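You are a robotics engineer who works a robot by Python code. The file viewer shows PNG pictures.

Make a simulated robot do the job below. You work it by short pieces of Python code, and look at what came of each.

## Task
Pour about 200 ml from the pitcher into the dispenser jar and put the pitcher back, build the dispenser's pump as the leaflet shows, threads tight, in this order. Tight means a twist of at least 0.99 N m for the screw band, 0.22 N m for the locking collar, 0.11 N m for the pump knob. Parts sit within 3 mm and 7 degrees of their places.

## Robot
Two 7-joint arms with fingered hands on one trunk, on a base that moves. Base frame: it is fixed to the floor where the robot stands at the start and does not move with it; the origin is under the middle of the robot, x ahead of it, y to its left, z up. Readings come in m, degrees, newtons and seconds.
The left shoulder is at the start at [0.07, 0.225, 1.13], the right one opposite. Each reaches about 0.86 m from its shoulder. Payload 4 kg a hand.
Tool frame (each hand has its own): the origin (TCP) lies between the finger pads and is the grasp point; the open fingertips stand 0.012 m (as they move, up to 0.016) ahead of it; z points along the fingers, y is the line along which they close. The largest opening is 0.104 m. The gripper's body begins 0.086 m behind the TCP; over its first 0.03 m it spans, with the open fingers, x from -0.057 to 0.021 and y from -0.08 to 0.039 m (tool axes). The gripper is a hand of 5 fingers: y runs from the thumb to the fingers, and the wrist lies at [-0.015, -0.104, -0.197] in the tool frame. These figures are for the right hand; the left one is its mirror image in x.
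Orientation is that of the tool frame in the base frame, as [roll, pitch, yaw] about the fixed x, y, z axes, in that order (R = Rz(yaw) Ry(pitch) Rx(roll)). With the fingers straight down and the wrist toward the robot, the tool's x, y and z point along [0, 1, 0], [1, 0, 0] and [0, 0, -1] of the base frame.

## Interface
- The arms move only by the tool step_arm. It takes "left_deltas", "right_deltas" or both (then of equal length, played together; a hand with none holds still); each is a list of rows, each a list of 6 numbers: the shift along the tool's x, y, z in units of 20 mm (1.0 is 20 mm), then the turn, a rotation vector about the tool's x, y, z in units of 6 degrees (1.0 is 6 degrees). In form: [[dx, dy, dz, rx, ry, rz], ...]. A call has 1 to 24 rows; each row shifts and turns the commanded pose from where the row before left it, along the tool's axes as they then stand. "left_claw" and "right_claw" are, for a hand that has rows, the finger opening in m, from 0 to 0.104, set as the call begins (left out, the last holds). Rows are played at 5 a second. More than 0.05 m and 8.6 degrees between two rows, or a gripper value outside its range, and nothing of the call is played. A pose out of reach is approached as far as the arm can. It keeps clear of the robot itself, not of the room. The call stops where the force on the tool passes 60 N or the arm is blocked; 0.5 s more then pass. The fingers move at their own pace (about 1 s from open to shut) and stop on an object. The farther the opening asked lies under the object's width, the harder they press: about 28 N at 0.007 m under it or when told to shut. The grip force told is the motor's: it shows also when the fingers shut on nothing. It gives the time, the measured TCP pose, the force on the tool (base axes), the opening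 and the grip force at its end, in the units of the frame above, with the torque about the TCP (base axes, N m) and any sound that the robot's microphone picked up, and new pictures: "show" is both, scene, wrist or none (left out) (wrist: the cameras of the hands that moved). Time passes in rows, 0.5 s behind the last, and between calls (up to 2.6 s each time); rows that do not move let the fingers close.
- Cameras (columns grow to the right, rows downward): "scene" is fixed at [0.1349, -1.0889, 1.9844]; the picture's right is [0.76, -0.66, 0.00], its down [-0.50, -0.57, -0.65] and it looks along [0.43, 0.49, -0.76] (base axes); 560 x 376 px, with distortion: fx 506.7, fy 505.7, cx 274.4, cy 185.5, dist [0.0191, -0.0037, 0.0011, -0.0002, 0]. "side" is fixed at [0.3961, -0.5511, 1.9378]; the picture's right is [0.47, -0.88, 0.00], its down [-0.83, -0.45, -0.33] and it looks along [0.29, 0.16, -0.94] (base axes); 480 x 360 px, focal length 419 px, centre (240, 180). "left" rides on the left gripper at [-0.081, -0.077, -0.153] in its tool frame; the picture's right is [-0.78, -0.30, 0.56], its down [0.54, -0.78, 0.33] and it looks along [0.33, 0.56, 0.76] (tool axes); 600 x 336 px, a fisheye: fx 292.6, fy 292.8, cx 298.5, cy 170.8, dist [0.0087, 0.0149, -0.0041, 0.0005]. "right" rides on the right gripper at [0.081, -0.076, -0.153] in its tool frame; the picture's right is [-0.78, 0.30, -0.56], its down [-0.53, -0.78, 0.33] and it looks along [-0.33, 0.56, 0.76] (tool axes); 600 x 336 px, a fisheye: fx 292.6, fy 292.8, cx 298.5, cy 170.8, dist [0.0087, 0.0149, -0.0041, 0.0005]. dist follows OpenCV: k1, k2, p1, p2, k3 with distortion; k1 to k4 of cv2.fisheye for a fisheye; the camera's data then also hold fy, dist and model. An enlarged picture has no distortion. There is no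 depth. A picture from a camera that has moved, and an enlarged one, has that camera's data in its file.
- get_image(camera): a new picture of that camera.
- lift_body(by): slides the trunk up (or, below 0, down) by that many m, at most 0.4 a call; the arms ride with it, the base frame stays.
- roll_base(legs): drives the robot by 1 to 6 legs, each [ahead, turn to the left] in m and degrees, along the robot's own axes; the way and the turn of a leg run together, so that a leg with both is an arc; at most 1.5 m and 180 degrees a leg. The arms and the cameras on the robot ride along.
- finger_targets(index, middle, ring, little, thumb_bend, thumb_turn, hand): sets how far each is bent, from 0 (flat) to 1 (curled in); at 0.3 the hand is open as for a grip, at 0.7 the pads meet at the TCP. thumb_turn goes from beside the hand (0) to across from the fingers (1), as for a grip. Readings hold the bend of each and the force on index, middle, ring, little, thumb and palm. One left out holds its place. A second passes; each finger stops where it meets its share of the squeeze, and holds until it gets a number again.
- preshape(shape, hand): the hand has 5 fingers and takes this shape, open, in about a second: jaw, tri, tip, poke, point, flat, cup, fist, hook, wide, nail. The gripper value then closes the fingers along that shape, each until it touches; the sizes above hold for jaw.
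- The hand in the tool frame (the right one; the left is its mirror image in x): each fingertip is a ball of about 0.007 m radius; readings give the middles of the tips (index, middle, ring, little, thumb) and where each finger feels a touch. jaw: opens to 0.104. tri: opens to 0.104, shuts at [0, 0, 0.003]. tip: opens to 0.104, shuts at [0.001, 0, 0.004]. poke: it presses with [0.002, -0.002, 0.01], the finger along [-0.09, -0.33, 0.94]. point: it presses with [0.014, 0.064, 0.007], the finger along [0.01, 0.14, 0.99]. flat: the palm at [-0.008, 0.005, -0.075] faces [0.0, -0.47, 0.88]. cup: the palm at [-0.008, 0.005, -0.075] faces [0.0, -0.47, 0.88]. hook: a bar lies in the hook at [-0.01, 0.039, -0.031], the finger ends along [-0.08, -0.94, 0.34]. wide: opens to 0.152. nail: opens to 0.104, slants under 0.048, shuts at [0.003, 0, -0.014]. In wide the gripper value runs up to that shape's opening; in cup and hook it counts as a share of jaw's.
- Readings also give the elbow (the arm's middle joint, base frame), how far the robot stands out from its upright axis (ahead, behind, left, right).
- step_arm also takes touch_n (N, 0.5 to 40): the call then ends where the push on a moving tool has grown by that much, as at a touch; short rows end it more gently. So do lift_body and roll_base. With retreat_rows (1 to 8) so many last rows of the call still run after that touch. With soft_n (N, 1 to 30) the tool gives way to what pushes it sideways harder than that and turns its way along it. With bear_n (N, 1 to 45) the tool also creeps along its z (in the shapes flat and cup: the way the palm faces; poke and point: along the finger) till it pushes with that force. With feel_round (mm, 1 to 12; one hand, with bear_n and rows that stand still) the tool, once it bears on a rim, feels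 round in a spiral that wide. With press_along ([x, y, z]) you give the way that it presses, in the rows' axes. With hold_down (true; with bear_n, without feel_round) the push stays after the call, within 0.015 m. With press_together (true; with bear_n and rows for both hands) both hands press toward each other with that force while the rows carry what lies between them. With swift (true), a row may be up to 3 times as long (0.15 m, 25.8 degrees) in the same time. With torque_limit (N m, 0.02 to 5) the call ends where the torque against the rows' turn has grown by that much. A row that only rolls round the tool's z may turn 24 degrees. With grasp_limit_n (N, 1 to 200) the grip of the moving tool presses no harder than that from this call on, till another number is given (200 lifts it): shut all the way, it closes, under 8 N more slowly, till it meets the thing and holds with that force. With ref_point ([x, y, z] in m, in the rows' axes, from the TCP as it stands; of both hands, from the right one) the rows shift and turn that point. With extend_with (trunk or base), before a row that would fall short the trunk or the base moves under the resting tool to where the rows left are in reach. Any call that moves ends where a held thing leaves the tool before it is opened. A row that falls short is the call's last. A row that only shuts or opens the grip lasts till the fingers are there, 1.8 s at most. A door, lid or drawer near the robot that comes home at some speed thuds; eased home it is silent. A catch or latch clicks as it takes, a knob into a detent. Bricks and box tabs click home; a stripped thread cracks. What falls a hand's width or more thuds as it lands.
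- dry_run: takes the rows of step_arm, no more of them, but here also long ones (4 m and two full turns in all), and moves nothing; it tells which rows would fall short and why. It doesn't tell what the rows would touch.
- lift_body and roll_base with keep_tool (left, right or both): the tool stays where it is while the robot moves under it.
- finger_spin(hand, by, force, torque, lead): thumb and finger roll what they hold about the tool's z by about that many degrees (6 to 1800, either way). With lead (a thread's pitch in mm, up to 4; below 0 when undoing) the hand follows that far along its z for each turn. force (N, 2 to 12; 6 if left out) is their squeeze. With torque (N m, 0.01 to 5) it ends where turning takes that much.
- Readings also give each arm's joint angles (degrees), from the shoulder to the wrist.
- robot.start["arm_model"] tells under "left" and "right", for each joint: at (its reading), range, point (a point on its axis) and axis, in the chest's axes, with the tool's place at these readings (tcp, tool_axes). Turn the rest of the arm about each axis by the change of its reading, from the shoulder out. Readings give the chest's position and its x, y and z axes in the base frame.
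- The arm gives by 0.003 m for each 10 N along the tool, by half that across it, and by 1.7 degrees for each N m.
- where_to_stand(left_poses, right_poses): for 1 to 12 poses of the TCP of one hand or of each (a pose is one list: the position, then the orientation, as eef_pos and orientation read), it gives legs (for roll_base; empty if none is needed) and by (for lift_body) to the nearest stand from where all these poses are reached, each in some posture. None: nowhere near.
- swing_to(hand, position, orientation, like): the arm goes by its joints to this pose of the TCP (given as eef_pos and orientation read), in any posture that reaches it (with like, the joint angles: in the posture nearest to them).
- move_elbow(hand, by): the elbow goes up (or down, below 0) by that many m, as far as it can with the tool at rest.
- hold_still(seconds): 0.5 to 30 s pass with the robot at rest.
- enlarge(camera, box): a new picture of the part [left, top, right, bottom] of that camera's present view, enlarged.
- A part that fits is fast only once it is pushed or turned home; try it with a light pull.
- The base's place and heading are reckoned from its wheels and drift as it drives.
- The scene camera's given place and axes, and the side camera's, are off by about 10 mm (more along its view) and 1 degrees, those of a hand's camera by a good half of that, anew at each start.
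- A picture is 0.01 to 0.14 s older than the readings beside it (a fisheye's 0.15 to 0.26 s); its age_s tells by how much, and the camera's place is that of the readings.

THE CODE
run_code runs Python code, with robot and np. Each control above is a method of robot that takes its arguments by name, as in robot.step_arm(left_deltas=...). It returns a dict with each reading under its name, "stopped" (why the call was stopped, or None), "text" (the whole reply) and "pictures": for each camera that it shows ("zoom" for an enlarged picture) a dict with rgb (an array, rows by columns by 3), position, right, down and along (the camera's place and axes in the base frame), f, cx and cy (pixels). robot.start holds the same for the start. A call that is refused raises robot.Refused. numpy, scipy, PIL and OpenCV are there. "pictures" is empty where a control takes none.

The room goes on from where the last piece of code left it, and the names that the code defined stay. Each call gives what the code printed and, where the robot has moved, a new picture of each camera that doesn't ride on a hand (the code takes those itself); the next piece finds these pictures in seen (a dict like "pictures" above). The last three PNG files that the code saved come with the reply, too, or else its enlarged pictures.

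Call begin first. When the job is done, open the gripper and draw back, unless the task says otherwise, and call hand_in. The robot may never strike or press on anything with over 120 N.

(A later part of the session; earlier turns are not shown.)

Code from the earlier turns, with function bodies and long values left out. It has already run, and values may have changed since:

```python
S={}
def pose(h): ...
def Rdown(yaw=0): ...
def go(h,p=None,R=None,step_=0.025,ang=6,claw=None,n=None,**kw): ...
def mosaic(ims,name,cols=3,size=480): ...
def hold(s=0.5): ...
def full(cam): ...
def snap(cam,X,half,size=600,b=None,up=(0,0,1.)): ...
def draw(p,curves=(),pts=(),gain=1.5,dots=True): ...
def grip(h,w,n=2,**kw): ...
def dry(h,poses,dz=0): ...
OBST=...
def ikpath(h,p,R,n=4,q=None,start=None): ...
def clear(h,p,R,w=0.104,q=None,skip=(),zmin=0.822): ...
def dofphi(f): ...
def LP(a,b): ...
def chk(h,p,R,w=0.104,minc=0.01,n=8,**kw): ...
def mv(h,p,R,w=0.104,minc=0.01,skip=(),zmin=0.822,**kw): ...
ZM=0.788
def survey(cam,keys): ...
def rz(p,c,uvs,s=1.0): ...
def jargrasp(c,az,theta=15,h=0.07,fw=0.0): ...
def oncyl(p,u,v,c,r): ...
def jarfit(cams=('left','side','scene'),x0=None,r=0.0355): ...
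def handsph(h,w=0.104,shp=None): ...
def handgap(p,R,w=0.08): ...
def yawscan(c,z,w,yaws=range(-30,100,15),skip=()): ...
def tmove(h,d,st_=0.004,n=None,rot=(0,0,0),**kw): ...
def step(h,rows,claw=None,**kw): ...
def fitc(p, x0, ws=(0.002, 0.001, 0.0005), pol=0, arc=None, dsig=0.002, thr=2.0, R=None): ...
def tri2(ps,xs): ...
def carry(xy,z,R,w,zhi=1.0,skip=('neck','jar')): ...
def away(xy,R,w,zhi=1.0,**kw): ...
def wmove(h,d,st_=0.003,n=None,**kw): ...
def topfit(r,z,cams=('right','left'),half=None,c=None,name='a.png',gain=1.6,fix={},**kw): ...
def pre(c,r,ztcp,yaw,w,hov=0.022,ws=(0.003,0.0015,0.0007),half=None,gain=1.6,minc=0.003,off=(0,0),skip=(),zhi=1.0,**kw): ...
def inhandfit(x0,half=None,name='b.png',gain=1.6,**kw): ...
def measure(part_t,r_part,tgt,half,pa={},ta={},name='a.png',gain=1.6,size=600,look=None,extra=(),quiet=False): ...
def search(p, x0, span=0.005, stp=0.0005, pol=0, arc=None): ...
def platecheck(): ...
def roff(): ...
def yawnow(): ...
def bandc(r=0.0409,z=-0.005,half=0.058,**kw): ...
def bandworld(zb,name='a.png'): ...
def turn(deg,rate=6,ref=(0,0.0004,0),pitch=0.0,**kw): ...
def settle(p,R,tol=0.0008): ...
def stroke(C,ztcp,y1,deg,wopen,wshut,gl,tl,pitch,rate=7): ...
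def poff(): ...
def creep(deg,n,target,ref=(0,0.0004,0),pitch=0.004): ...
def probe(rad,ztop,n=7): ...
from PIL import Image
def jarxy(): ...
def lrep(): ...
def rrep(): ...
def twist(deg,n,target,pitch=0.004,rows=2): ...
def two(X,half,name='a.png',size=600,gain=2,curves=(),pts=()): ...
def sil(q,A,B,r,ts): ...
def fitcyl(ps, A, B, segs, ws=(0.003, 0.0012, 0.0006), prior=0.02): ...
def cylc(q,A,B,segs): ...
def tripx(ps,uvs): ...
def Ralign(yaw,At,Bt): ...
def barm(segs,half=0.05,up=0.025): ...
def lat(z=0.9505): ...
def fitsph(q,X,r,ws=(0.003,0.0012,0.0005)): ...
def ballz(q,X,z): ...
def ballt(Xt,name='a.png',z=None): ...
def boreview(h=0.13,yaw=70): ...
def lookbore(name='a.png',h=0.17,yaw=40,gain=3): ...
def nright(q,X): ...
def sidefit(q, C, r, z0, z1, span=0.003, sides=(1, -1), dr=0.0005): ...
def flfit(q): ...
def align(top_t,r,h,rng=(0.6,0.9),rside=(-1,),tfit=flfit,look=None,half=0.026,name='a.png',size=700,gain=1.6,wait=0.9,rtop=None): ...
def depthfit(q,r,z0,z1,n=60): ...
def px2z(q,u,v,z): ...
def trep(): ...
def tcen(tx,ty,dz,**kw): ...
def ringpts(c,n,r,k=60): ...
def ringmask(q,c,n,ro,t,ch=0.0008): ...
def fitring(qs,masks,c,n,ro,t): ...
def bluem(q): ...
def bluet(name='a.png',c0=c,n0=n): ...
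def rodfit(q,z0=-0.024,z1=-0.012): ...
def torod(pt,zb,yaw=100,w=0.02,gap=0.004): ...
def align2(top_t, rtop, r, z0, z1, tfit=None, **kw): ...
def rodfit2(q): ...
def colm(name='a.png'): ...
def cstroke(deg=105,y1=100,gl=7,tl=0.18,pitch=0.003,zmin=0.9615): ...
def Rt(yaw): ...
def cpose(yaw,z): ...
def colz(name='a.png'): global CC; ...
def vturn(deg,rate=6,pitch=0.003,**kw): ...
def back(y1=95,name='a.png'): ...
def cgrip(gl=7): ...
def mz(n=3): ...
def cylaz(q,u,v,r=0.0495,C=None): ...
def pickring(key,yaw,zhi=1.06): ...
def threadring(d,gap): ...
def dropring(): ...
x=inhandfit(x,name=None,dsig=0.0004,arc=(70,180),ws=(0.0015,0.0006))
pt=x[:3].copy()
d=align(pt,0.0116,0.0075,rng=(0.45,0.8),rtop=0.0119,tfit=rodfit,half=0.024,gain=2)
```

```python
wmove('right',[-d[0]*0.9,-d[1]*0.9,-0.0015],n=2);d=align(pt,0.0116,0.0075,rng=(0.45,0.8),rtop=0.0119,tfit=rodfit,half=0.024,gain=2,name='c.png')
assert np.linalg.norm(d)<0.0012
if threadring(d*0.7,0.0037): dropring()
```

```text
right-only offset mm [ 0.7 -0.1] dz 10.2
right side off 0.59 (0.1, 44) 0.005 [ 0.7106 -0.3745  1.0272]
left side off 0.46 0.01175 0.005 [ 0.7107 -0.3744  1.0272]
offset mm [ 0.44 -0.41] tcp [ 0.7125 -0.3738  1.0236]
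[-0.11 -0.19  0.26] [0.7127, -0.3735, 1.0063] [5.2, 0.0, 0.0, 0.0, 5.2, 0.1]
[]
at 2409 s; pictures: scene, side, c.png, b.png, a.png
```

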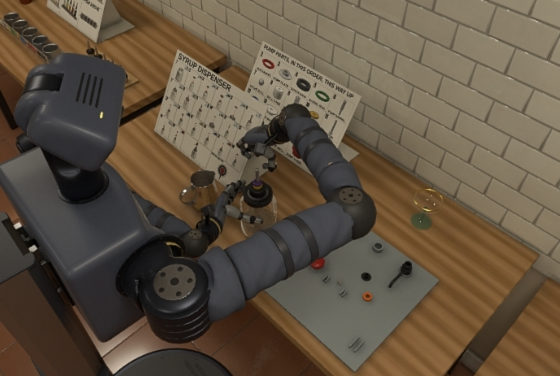

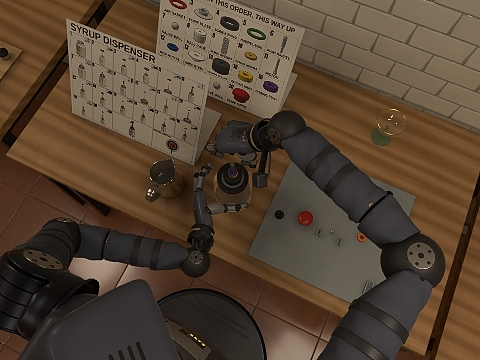

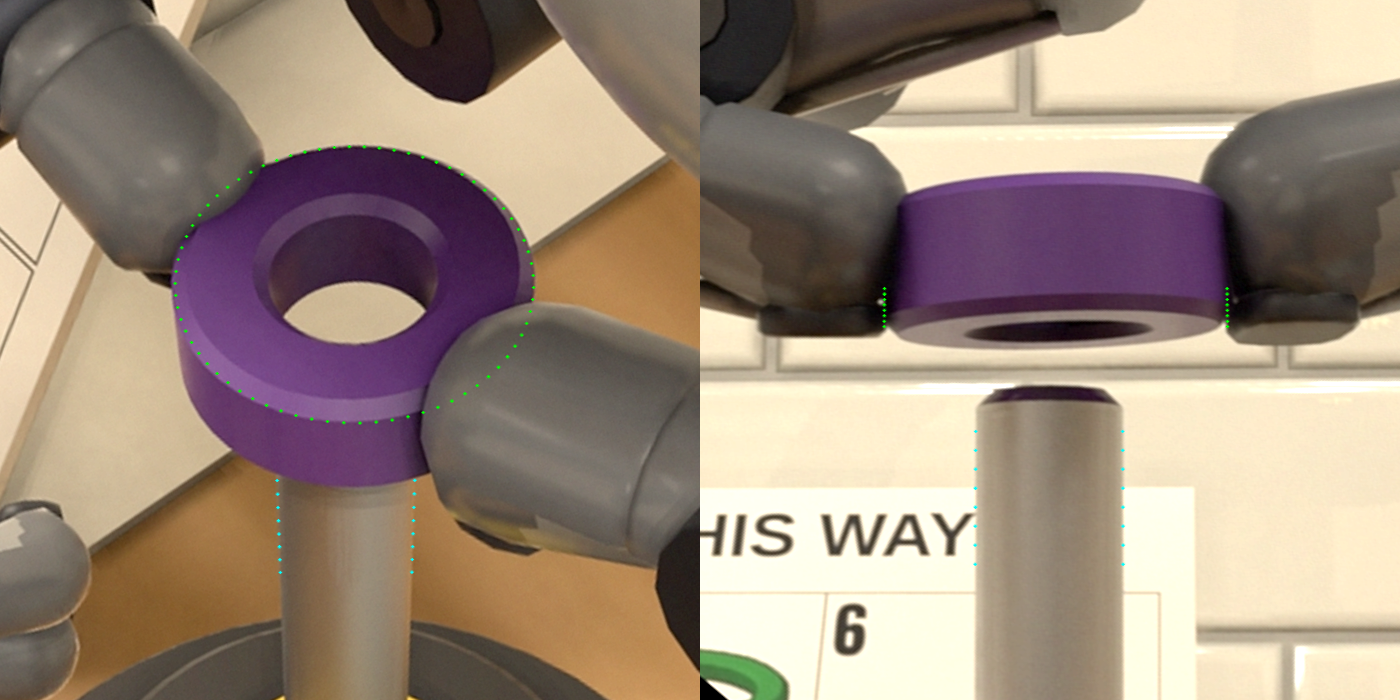

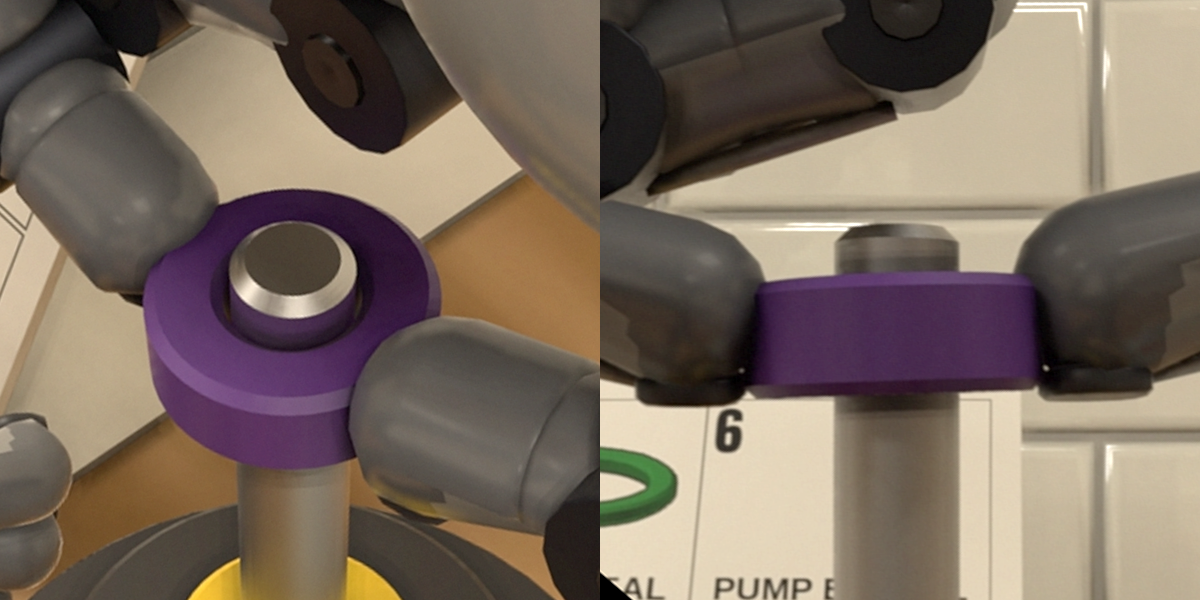

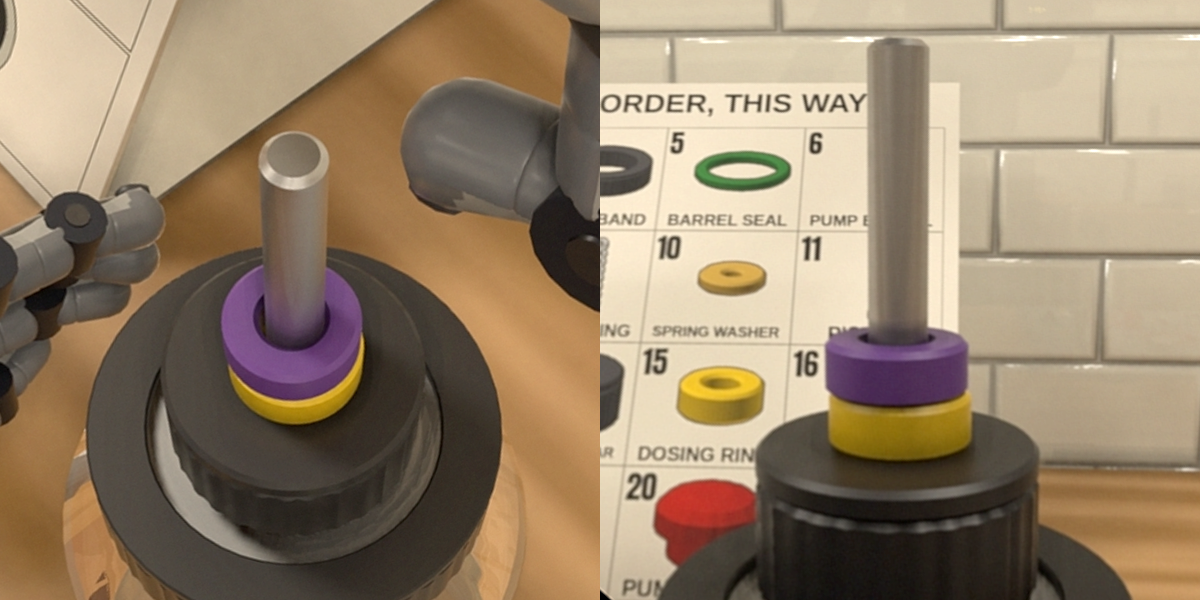

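```python
print(OBST)
print(pose('right'), pose('left'))
```

```text
{'jar': (np.float64(0.7112268367464152), np.float64(-0.3739042633606057), 0.052, 0.9), 'neck': (np.float64(0.7112268367464152), np.float64(-0.3739042633606057), 0.042, 0.961), 'pitcher': (0.647, -0.194, 0.044, 0.892), 'handle': (0.587, -0.19, 0.024, 0.88), 'spout': (0.898, -0.757, 0.017, 0.825), 'glass': (1.08, -0.68, 0.05, 0.92), 'knob': (0.7415, -0.586, 0.021, 0.815), 'teeA': (0.7204, -0.5154, 0.014, 0.801), 'teeB': (0.8155, -0.6995, 0.007, 0.801), 'ballB': (0.745, -0.667, 0.006, 0.8), 'holder': (0.8805, -0.5215, 0.011, 0.834), 'spout2': (0.86, -0.757, 0.008, 0.822), 'spout3': (0.84, -0.757, 0.008, 0.822), 'pcup': (0.907, -0.6605, 0.014, 0.803), 'scup': (0.903, -0.586, 0.014, 0.803), 'rod': (np.float64(0.7107268367464152), np.float64(-0.37430426336060574), 0.006, 1.03), 'rail': (0.731, -0.696, 0.013, 0.7955), 'orange': (0.7711, -0.7451, 0.012, 0.797)}
(array([ 0.7127, -0.3731,  1.0425]), array([[-0.9845, -0.1754,  0.0006],
       [-0.1754,  0.9845, -0.0034],
       [ 0.    , -0.0035, -1.    ]])) (array([ 0.6993, -0.367 ,  0.8996]), array([[-0.234 ,  0.3382,  0.9115],
       [ 0.0936,  0.941 , -0.3251],
       [-0.9677,  0.0092, -0.2519]]))
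at 2409 s; pictures: none, as the robot has not moved
```

```python
yawscan(OBST['orange'][:2],ZM-0.005,0.036,range(-30,131,10),skip=('orange',))
```

```text
[(-30, 0.003, 'rail'), (-20, 0.004, 'spout3'), (-10, 0.003, 'spout3'), (0, 0.006, 'spout3'), (10, 0.012, 'spout3'), (20, 0.014, 'teeB'), (30, 0.009, 'teeB'), (40, 0.006, 'spout3'), (50, 0.001, 'spout3'), (60, 0.002, 'spout3'), (70, 0.007, 'spout3'), (80, 0.007, 'spout3'), (90, 0.01, 'spout3'), (100, 0.009, 'teeB'), (110, 0.008, 'rail'), (120, 0.005, 'rail'), (130, 0.005, 'rail')]
at 2409 s; pictures: none, as the robot has not moved
```

```python
x=pickring('orange',20,zhi=1.05)
```

```text
every row is in reach (0.016, 'teeB')
seen [ 0.7709 -0.7454  0.7955] 0.1 64 in tool [ 0.0025 -0.0008  0.0125]
in hand [ 0.0019 -0.0009 -0.0083  0.0119] 0.08 58
yaw 20.0 z 0.7802 w 0.0191 gf 5.3 ff [7.1, 0.0, 0.0, 0.0, 5.7, 0.0] F [1.1, -0.7, 2.9] M [0.05, 0.0, -0.01] | LM [-0.01, -0.01, -0.03] Lff [0.0, 0.0, 0.1, 0.0, 0.1, 0.0]
[[0.002, 0.0118, -0.0118], None, None, None, [0.0033, -0.0134, -0.0133]]
in hand [ 0.0021 -0.0001 -0.0136  0.0119] 0.06 41
in hand [ 0.0023 -0.0001 -0.0135  0.0119] 0.08 39
yaw 20.0 z 0.7869 w 0.0188 gf 4.6 ff [4.5, 0.0, 0.0, 0.0, 4.4, 0.1] F [0.9, -0.6, -0.4] M [0.0, 0.01, 0.01] | LM [0.0, 0.0, 0.03] Lff [0.1, 0.0, 0.1, 0.0, 0.0, 0.0]
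[[0.0031, 0.0104, -0.0125], None, None, None, [0.0031, -0.0118, -0.0151]]
at 2429 s; pictures: scene, side, a.png, b.png
```

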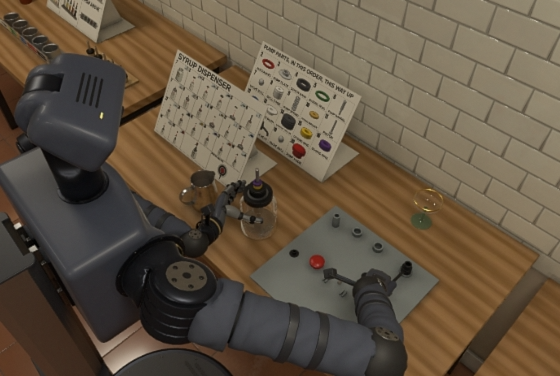

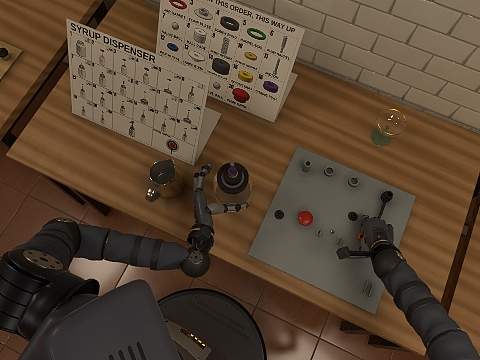

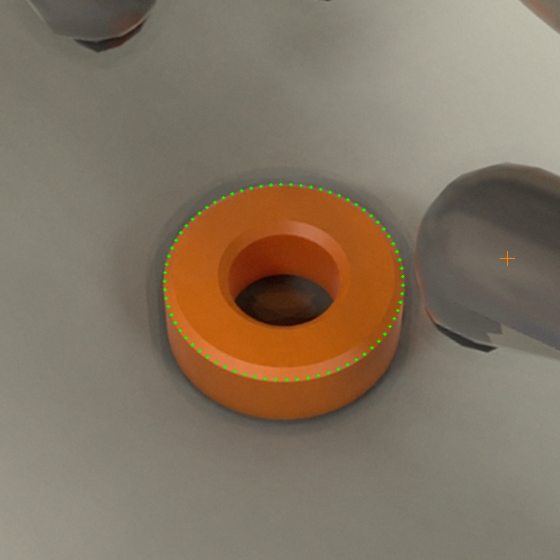

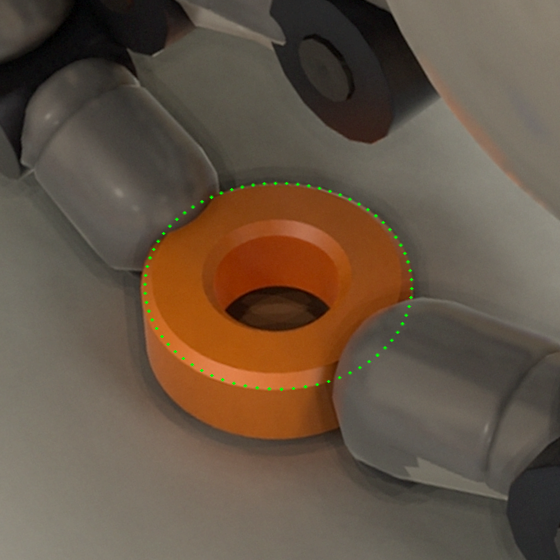

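```python
del OBST['orange']; pt=x[:3].copy(); torod(pt,-0.0055,w=0.024); rrep()
d=align(pt,0.0116,0.0075,rng=(0.45,0.8),rtop=0.0119,tfit=rodfit,half=0.024)
```

```text
yaw 100.1 z 1.0269 w 0.0185 gf 5.5 ff [5.0, 0.0, 0.1, 0.0, 5.1, 0.0] F [1.0, 0.8, 0.0] M [-0.01, 0.04, -0.01] | LM [0.04, -0.02, 0.0] Lff [0.0, 0.1, 0.0, 0.0, 0.0, 0.0]
   right-only offset mm [ 0.5 -0. ] dz 11.8
right side off 0.40 (0.06, 46) 0.005 [ 0.7103 -0.3743  1.0272]
left side off 1.11 0.0115 0.0049 [ 0.7106 -0.3736  1.0272]
offset mm [-0.34 -1.16] tcp [ 0.7134 -0.3737  1.0257]
at 2441 s; pictures: scene, side, a.png
```

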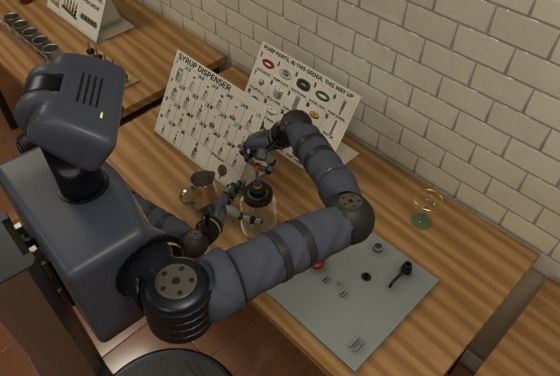

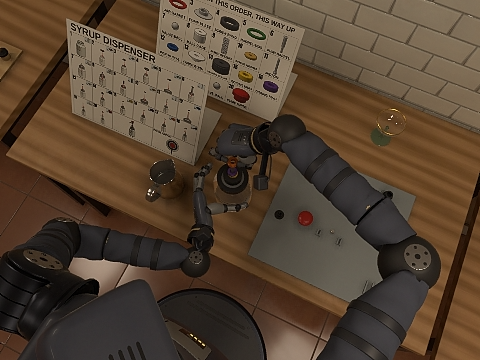

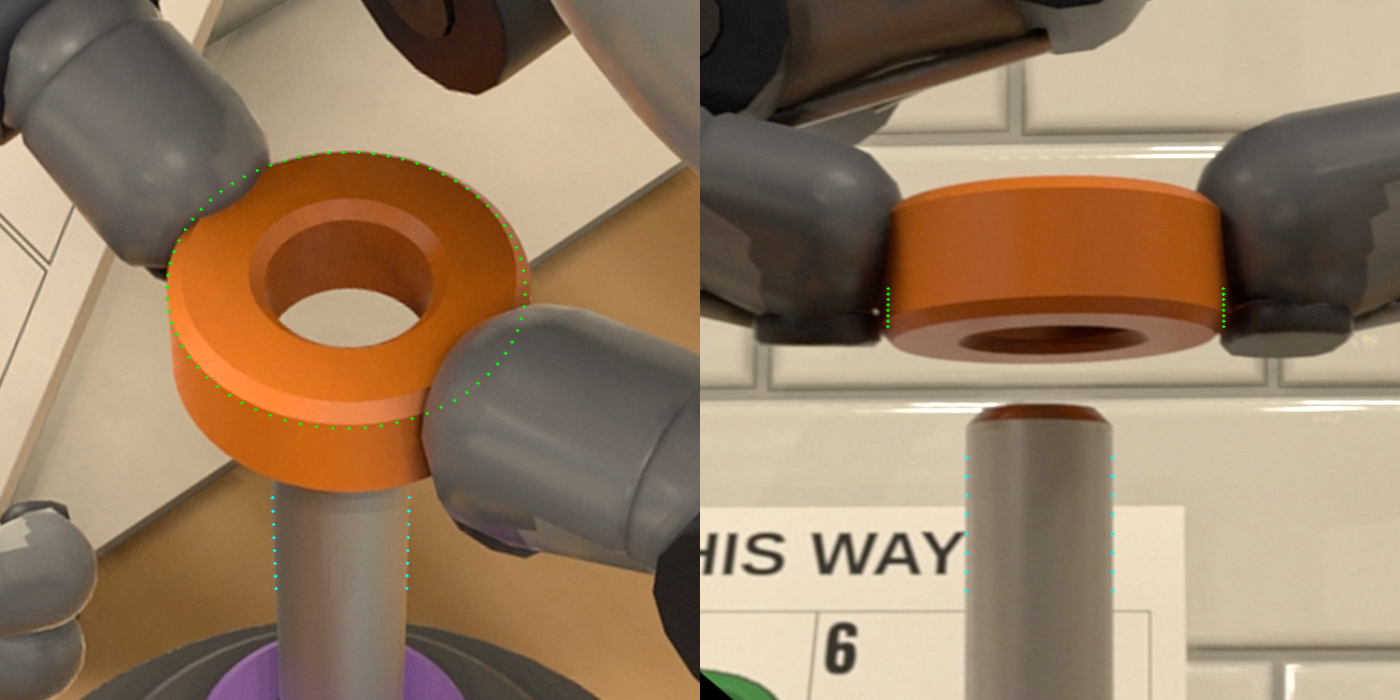

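```python
wmove('right',[-d[0],-d[1],-0.001],0.002)
d=align(pt,0.0116,0.0075,rng=(0.45,0.8),rtop=0.0119,tfit=rodfit,half=0.024)
```

```text
right-only offset mm [0.6 1.7] dz 10.1
right side off -0.53 (0.06, 46) 0.0049 [ 0.7106 -0.3745  1.0272]
left side off -0.67 0.01175 0.0049 [ 0.7106 -0.3736  1.0272]
offset mm [-0.18  0.65] tcp [ 0.7138 -0.3721  1.024 ]
at 2442 s; pictures: scene, side, a.png
```

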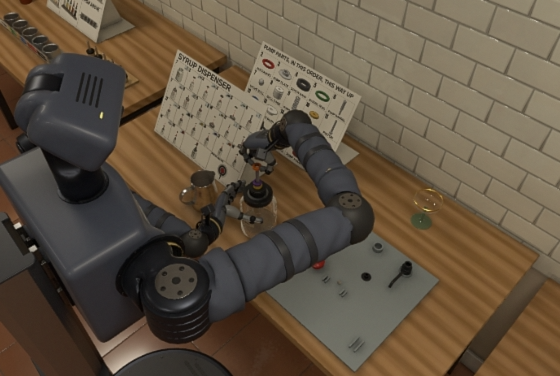

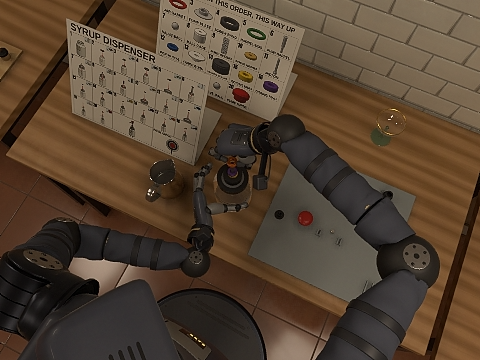

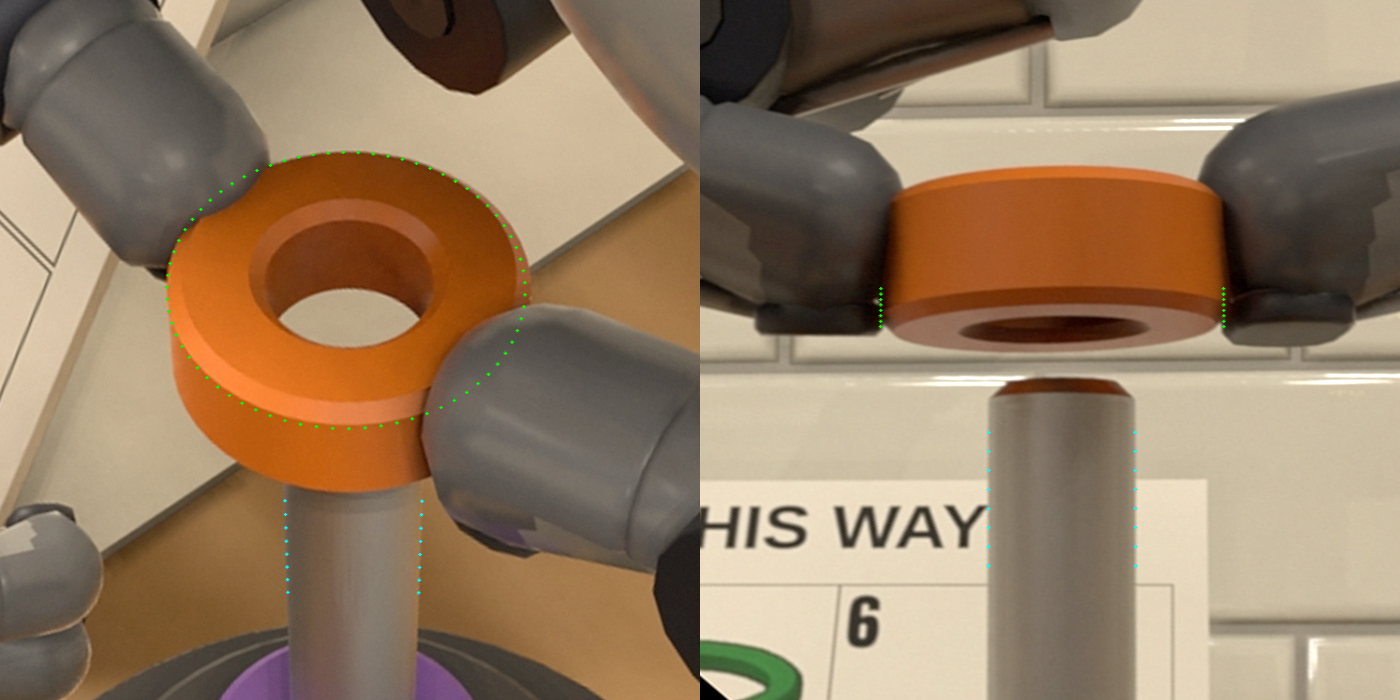

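```python
if threadring(d*0.5,0.0035): dropring()
else: print('not through')
```

```text
[ 0.14 -0.11  0.13] [0.7128, -0.373, 1.0055] [5.1, 0.0, 0.0, 0.0, 5.0, 0.0]
[]
at 2453 s; pictures: scene, side, b.png, a.png
```

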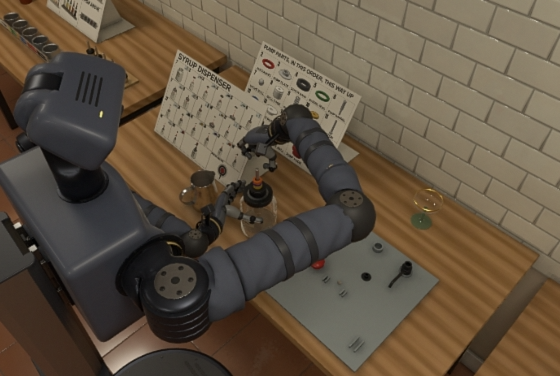

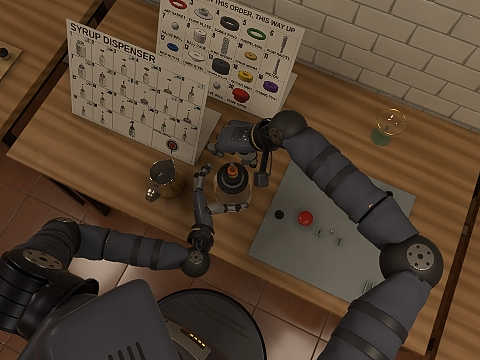

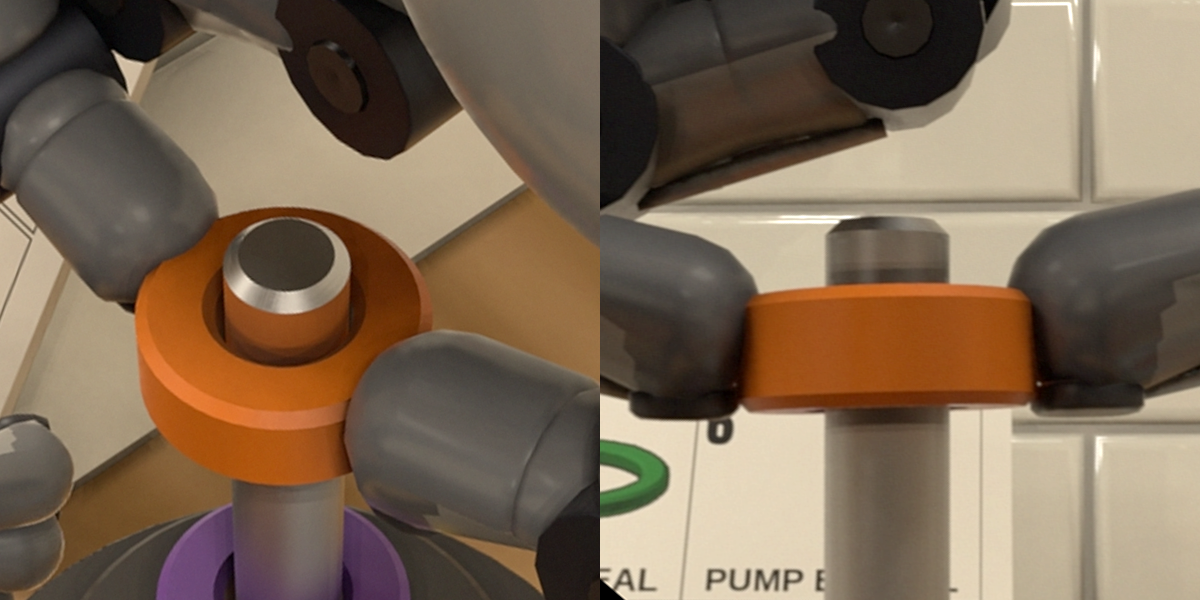

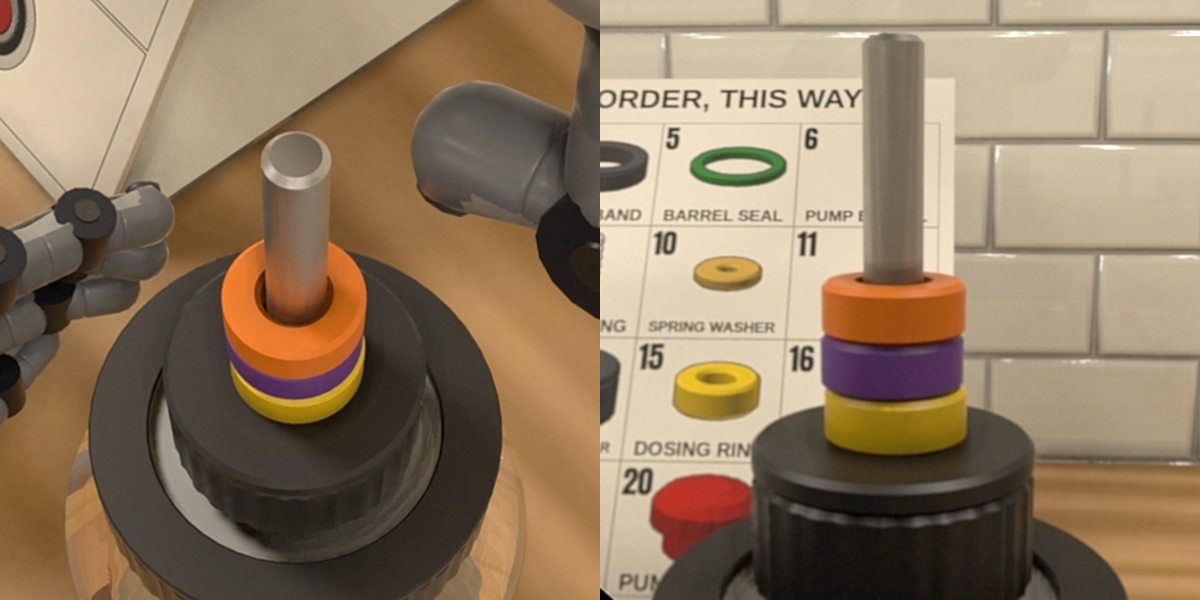

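```python
r=robot.enlarge(camera='side',box=[95,95,205,170]); Image.fromarray(r['pictures']['zoom']['rgb']).resize((1100,750),Image.LANCZOS).save('a.png')
r=robot.enlarge(camera='scene',box=[175,120,255,190]); Image.fromarray(r['pictures']['zoom']['rgb']).resize((960,840),Image.LANCZOS).save('b.png')
r=robot.enlarge(camera='scene',box=[375,245,425,295]); Image.fromarray(r['pictures']['zoom']['rgb']).resize((700,700),Image.LANCZOS).save('c.png')
```

```text
at 2453 s; pictures: a.png, b.png, c.png
```

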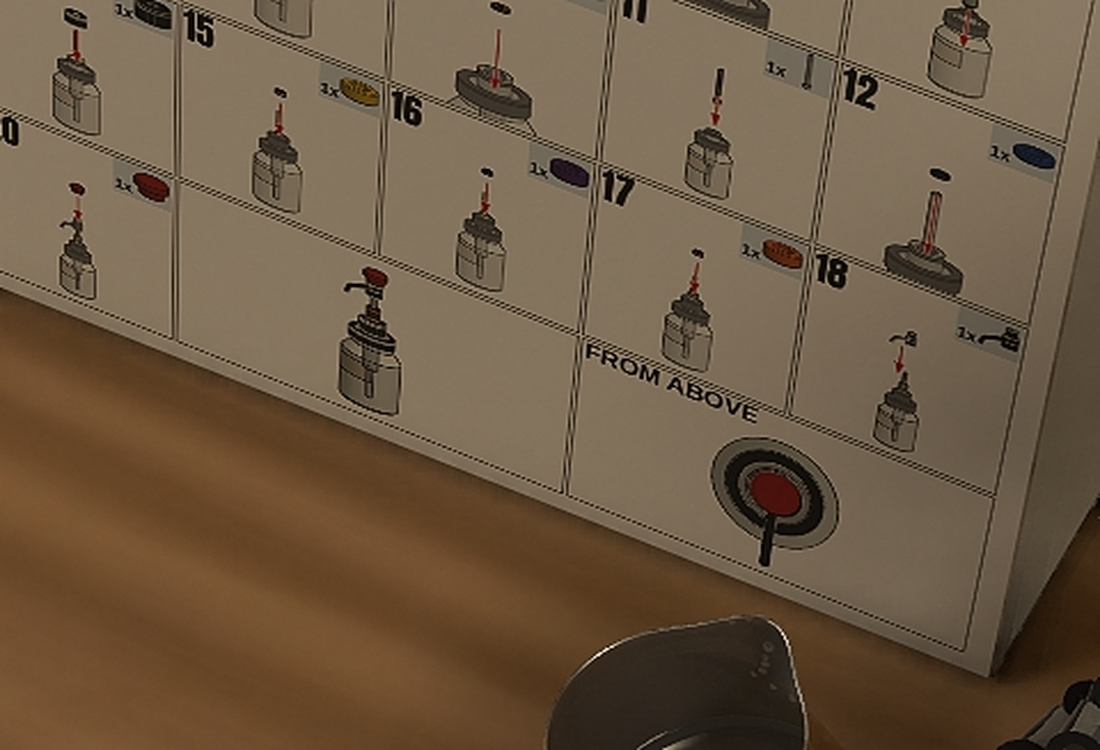

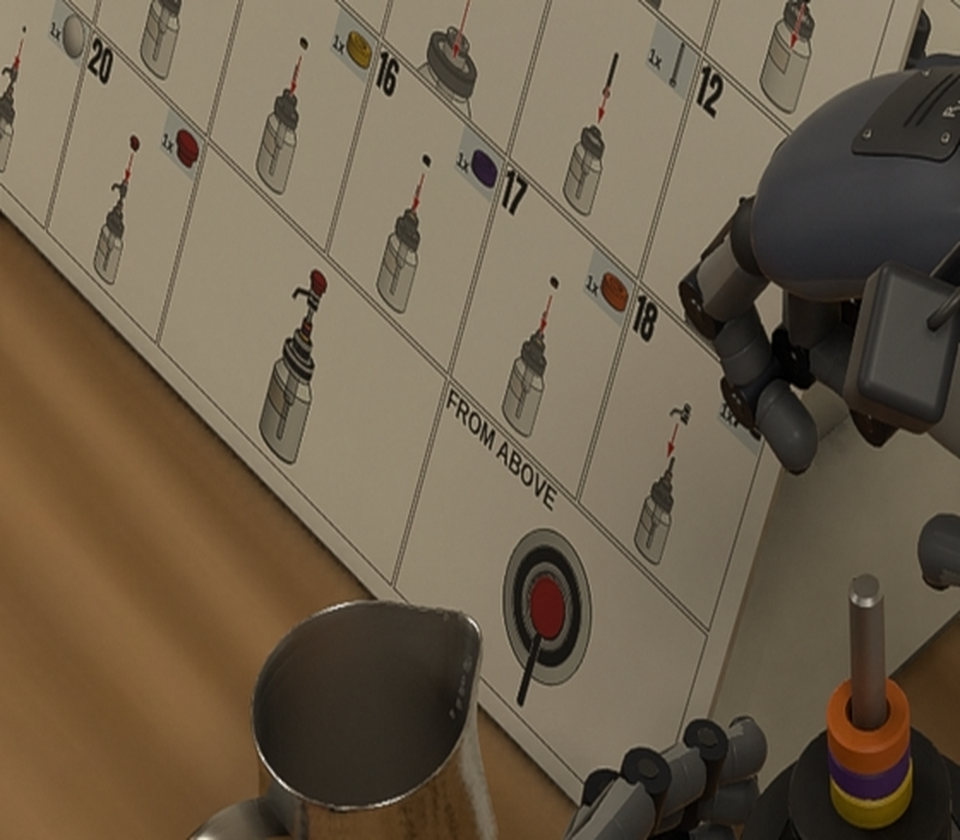

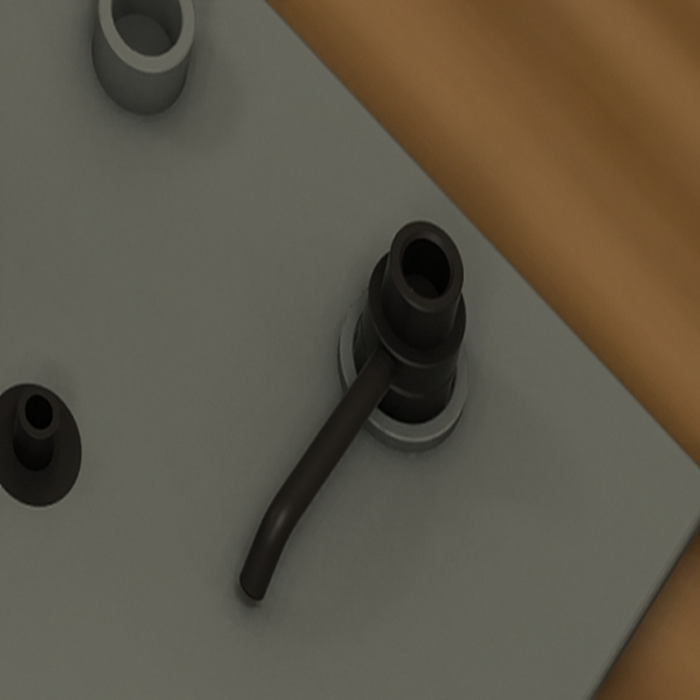

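```python
JC=np.array([0.7107,-0.3743,0.85])
X=np.array([0.665,-0.367,0.84])
b=full('left');print(b['position'])
Image.fromarray(b['rgb']).resize((1200,672)).save('a.png')
q1=snap('left',X,0.065,800,b);q2=snap('scene',X,0.065,800)
mosaic([draw(q1,[],gain=1.4),draw(q2,[],gain=1.6)],'b.png',2,800)
q3=snap('right',np.array([0.80,-0.27,0.81]),0.07,800)
if q3 is not None: Image.fromarray(draw(q3,[],gain=1.2)).save('c.png')
```

```text
[ 0.558  -0.3919  1.0118]
at 2453 s; pictures: a.png, b.png, c.png
```

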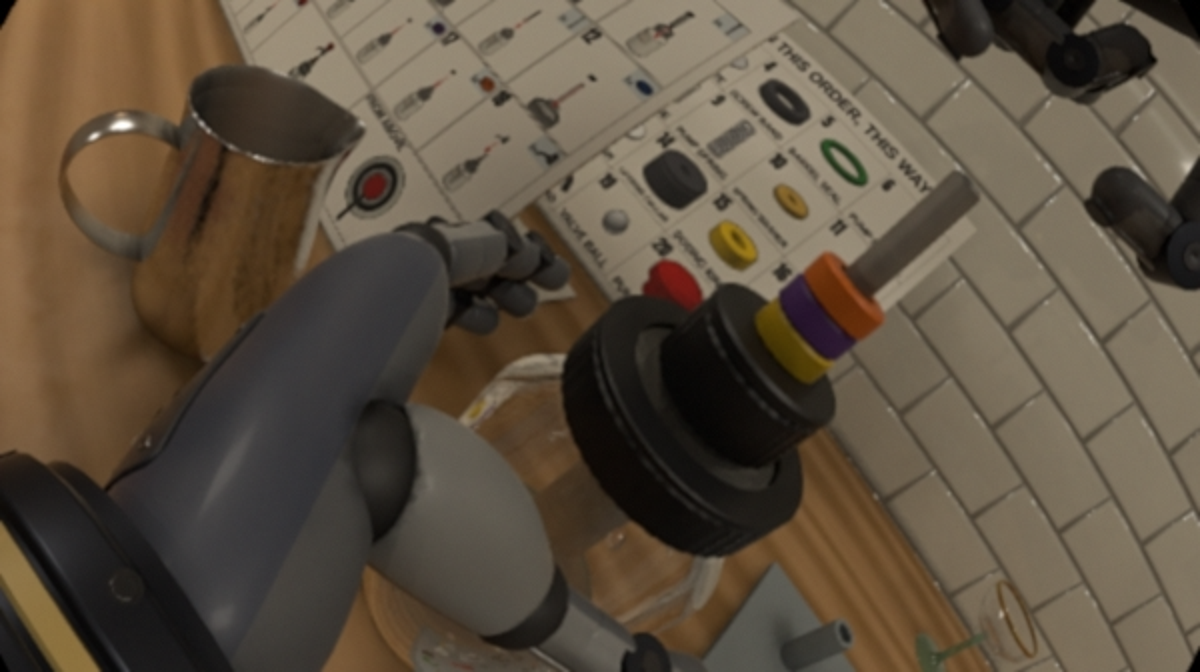

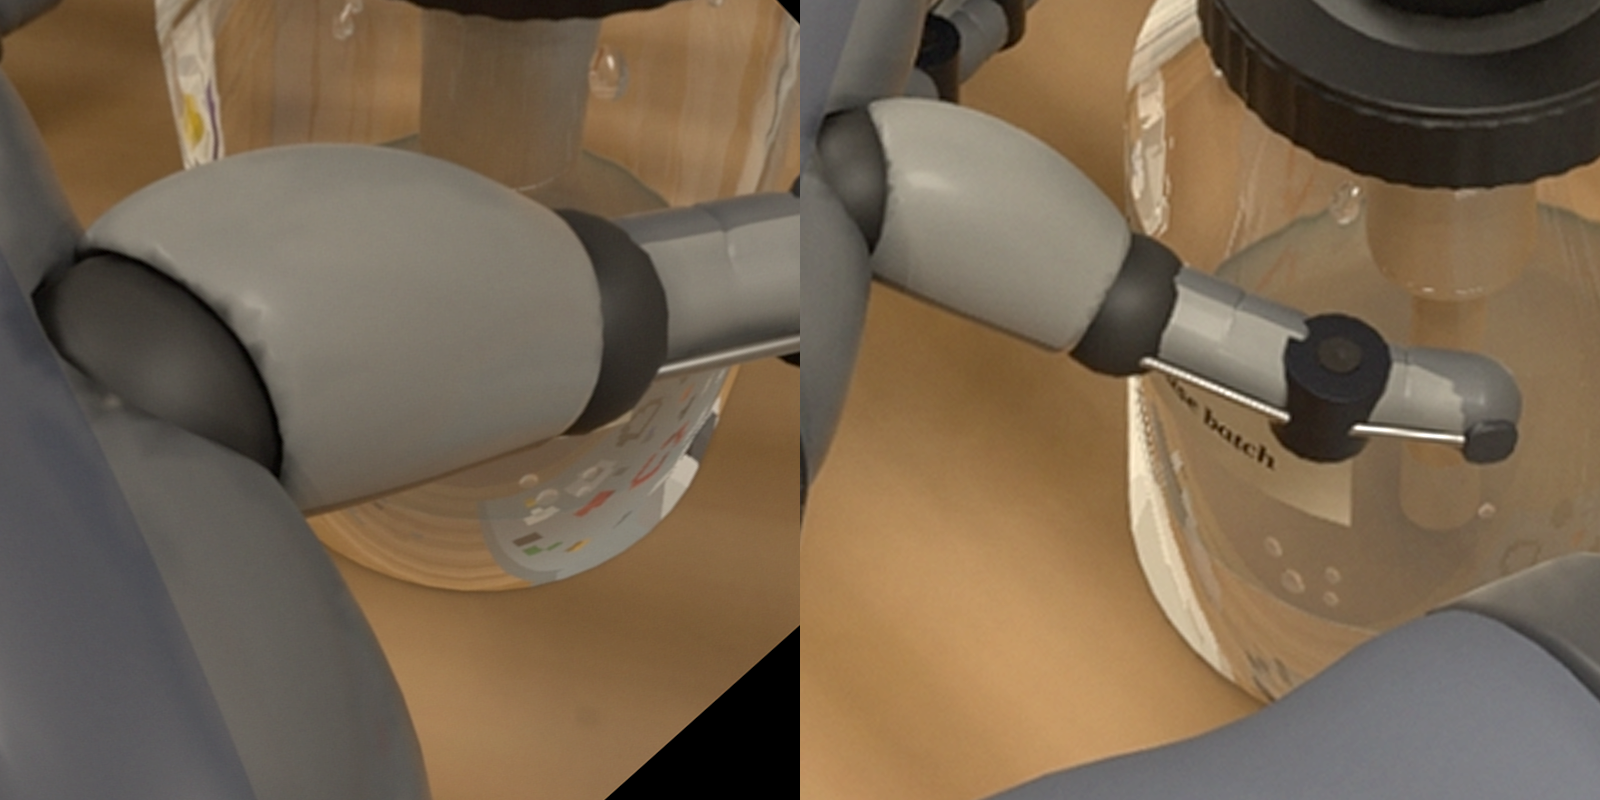

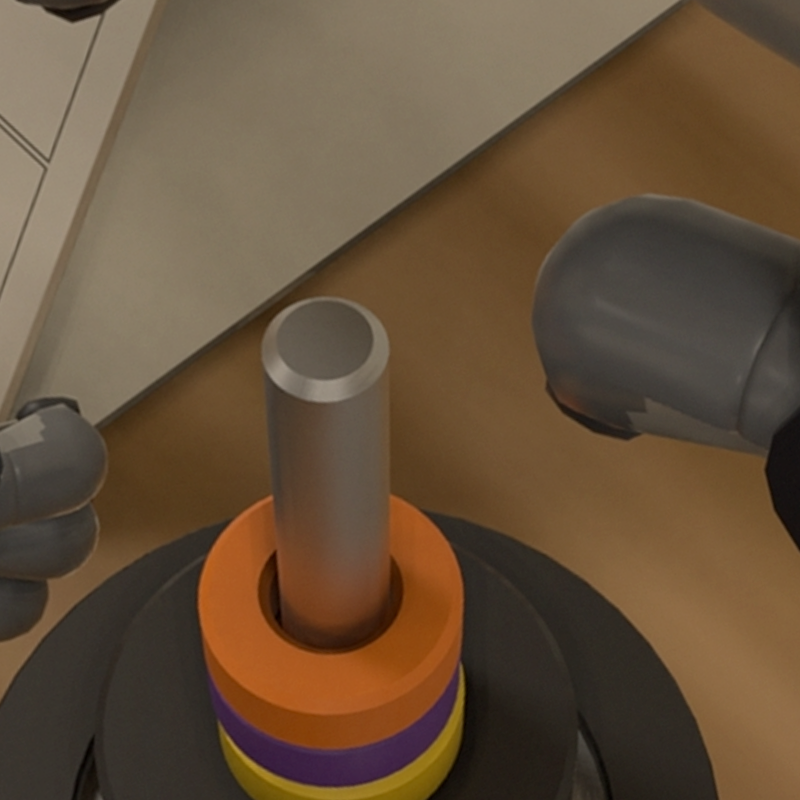

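```python
pL,RL=pose('left');PL0=(pL.copy(),RL.copy())
for dx in (0.06,0.08,0.10):
    print(dx,dry('left',[(pL+[-dx,0,0],RL)])[:300])
print(S['left_fingertips'],S.get('left_elbow'),S.get('left_joints'))
print(list(S.keys()))
```

```text
0.06 every row is in reach
left fingertips at the last pose, as now bent (base frame): [[0.66, -0.3, 0.908], [0.658, -0.298, 0.891], [0.65, -0.295, 0.876], [0.628, -0.291, 0.866], [0.61, -0.432, 0.901]]
0.08 every row is in reach
left fingertips at the last pose, as now bent (base frame): [[0.64, -0.3, 0.908], [0.638, -0.298, 0.891], [0.63, -0.295, 0.876], [0.608, -0.291, 0.866], [0.59, -0.432, 0.901]]
0.1 every row is in reach
left fingertips at the last pose, as now bent (base frame): [[0.62, -0.3, 0.908], [0.618, -0.298, 0.891], [0.61, -0.295, 0.876], [0.588, -0.291, 0.866], [0.57, -0.432, 0.901]]
[[-0.0064, 0.0697, -0.0052], [0.0108, 0.0706, -0.0025], [0.0284, 0.071, -0.0069], [0.0434, 0.0666, -0.0269], [-0.0001, -0.0708, -0.005]] [0.3735, -0.1132, 0.9935] None
['stopped', 'text', 'clock', 'left_eef_pos', 'left_orientation', 'left_wrist_force', 'left_moment', 'left_gripper_width', 'left_grasp_force', 'left_shape', 'left_bend', 'left_finger forces', 'left_fingertips', 'left_joint angles', 'left_elbow', 'right_eef_pos', 'right_orientation', 'right_wrist_force', 'right_moment', 'right_gripper_width', 'right_grasp_force', 'right_shape', 'right_bend', 'right_finger forces', 'right_fingertips', 'right_joint angles', 'right_elbow', 'trunk travel left (down, up)', 'robot x, y, heading', 'stands out', 'chest position', 'chest axes', 'arm_model', "left joints allow a turn about the tool's z of", "right joints allow a turn about the tool's z of", 'right hand out of reach, approached as far as the arm can', 'stopped in row 18 (left hand)', 'stopped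 in row 4 (left hand)', 'stopped in row 14 (left hand)', 'stopped in row 11 (right hand)', 'stopped in row 19 (right hand)', 'stopped in row 20 (right hand)', 'stopped in row 5 (right hand)', 'stopped in row 10 (right hand)', 'stopped in row 22 (right hand)', 'stopped in row 14 (right hand)', 'stopped in row 8 (right hand)', 'stopped in row 3 (right hand)', 'stopped in row 4 (right hand)', 'heard', 'stopped in row 9 (right hand)', 'stopped in row 17 (right hand)', 'left_mean force', 'right_mean force']
at 2453 s; pictures: scene, side
```

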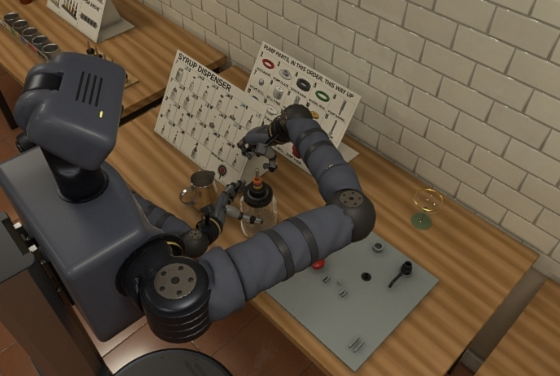

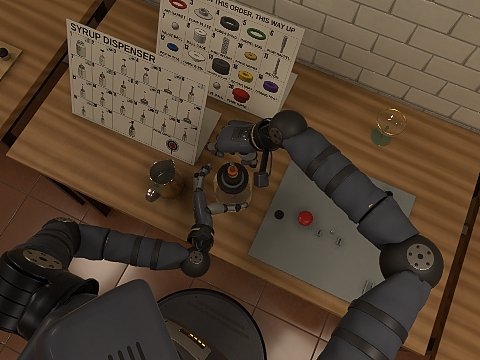

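```python
for t in (0,0.03,0.06,0.10): print(clear('left',pL+[-t,0,0],RL,0.128))
print(clear('left',pL+[-0.1,0,-0.04],RL,0.128))
r=go('left',pL+[-0.10,0,0],RL,0.01,touch_n=3);print(r['stopped'])
r=go('left',pL+[-0.10,0,-0.035],RL,0.01,touch_n=3);print(r['stopped']);hold(1)
b=full('left');print(b['position'],S['left_eef_pos'])
q1=snap('left',np.array([0.68,-0.37,0.86]),0.085,1000,b);Image.fromarray(draw(q1,[],gain=1.4)).save('a.png')
```

```text
(0.007, 'jar')
(0.016, 'jar')
(0.026, 'jar')
(0.047, 'pitcher')
(0.029, 'table')
None
None
[ 0.4596 -0.3923  0.9773] [0.6004, -0.3663, 0.867]
at 2460 s; pictures: scene, side, a.png
```

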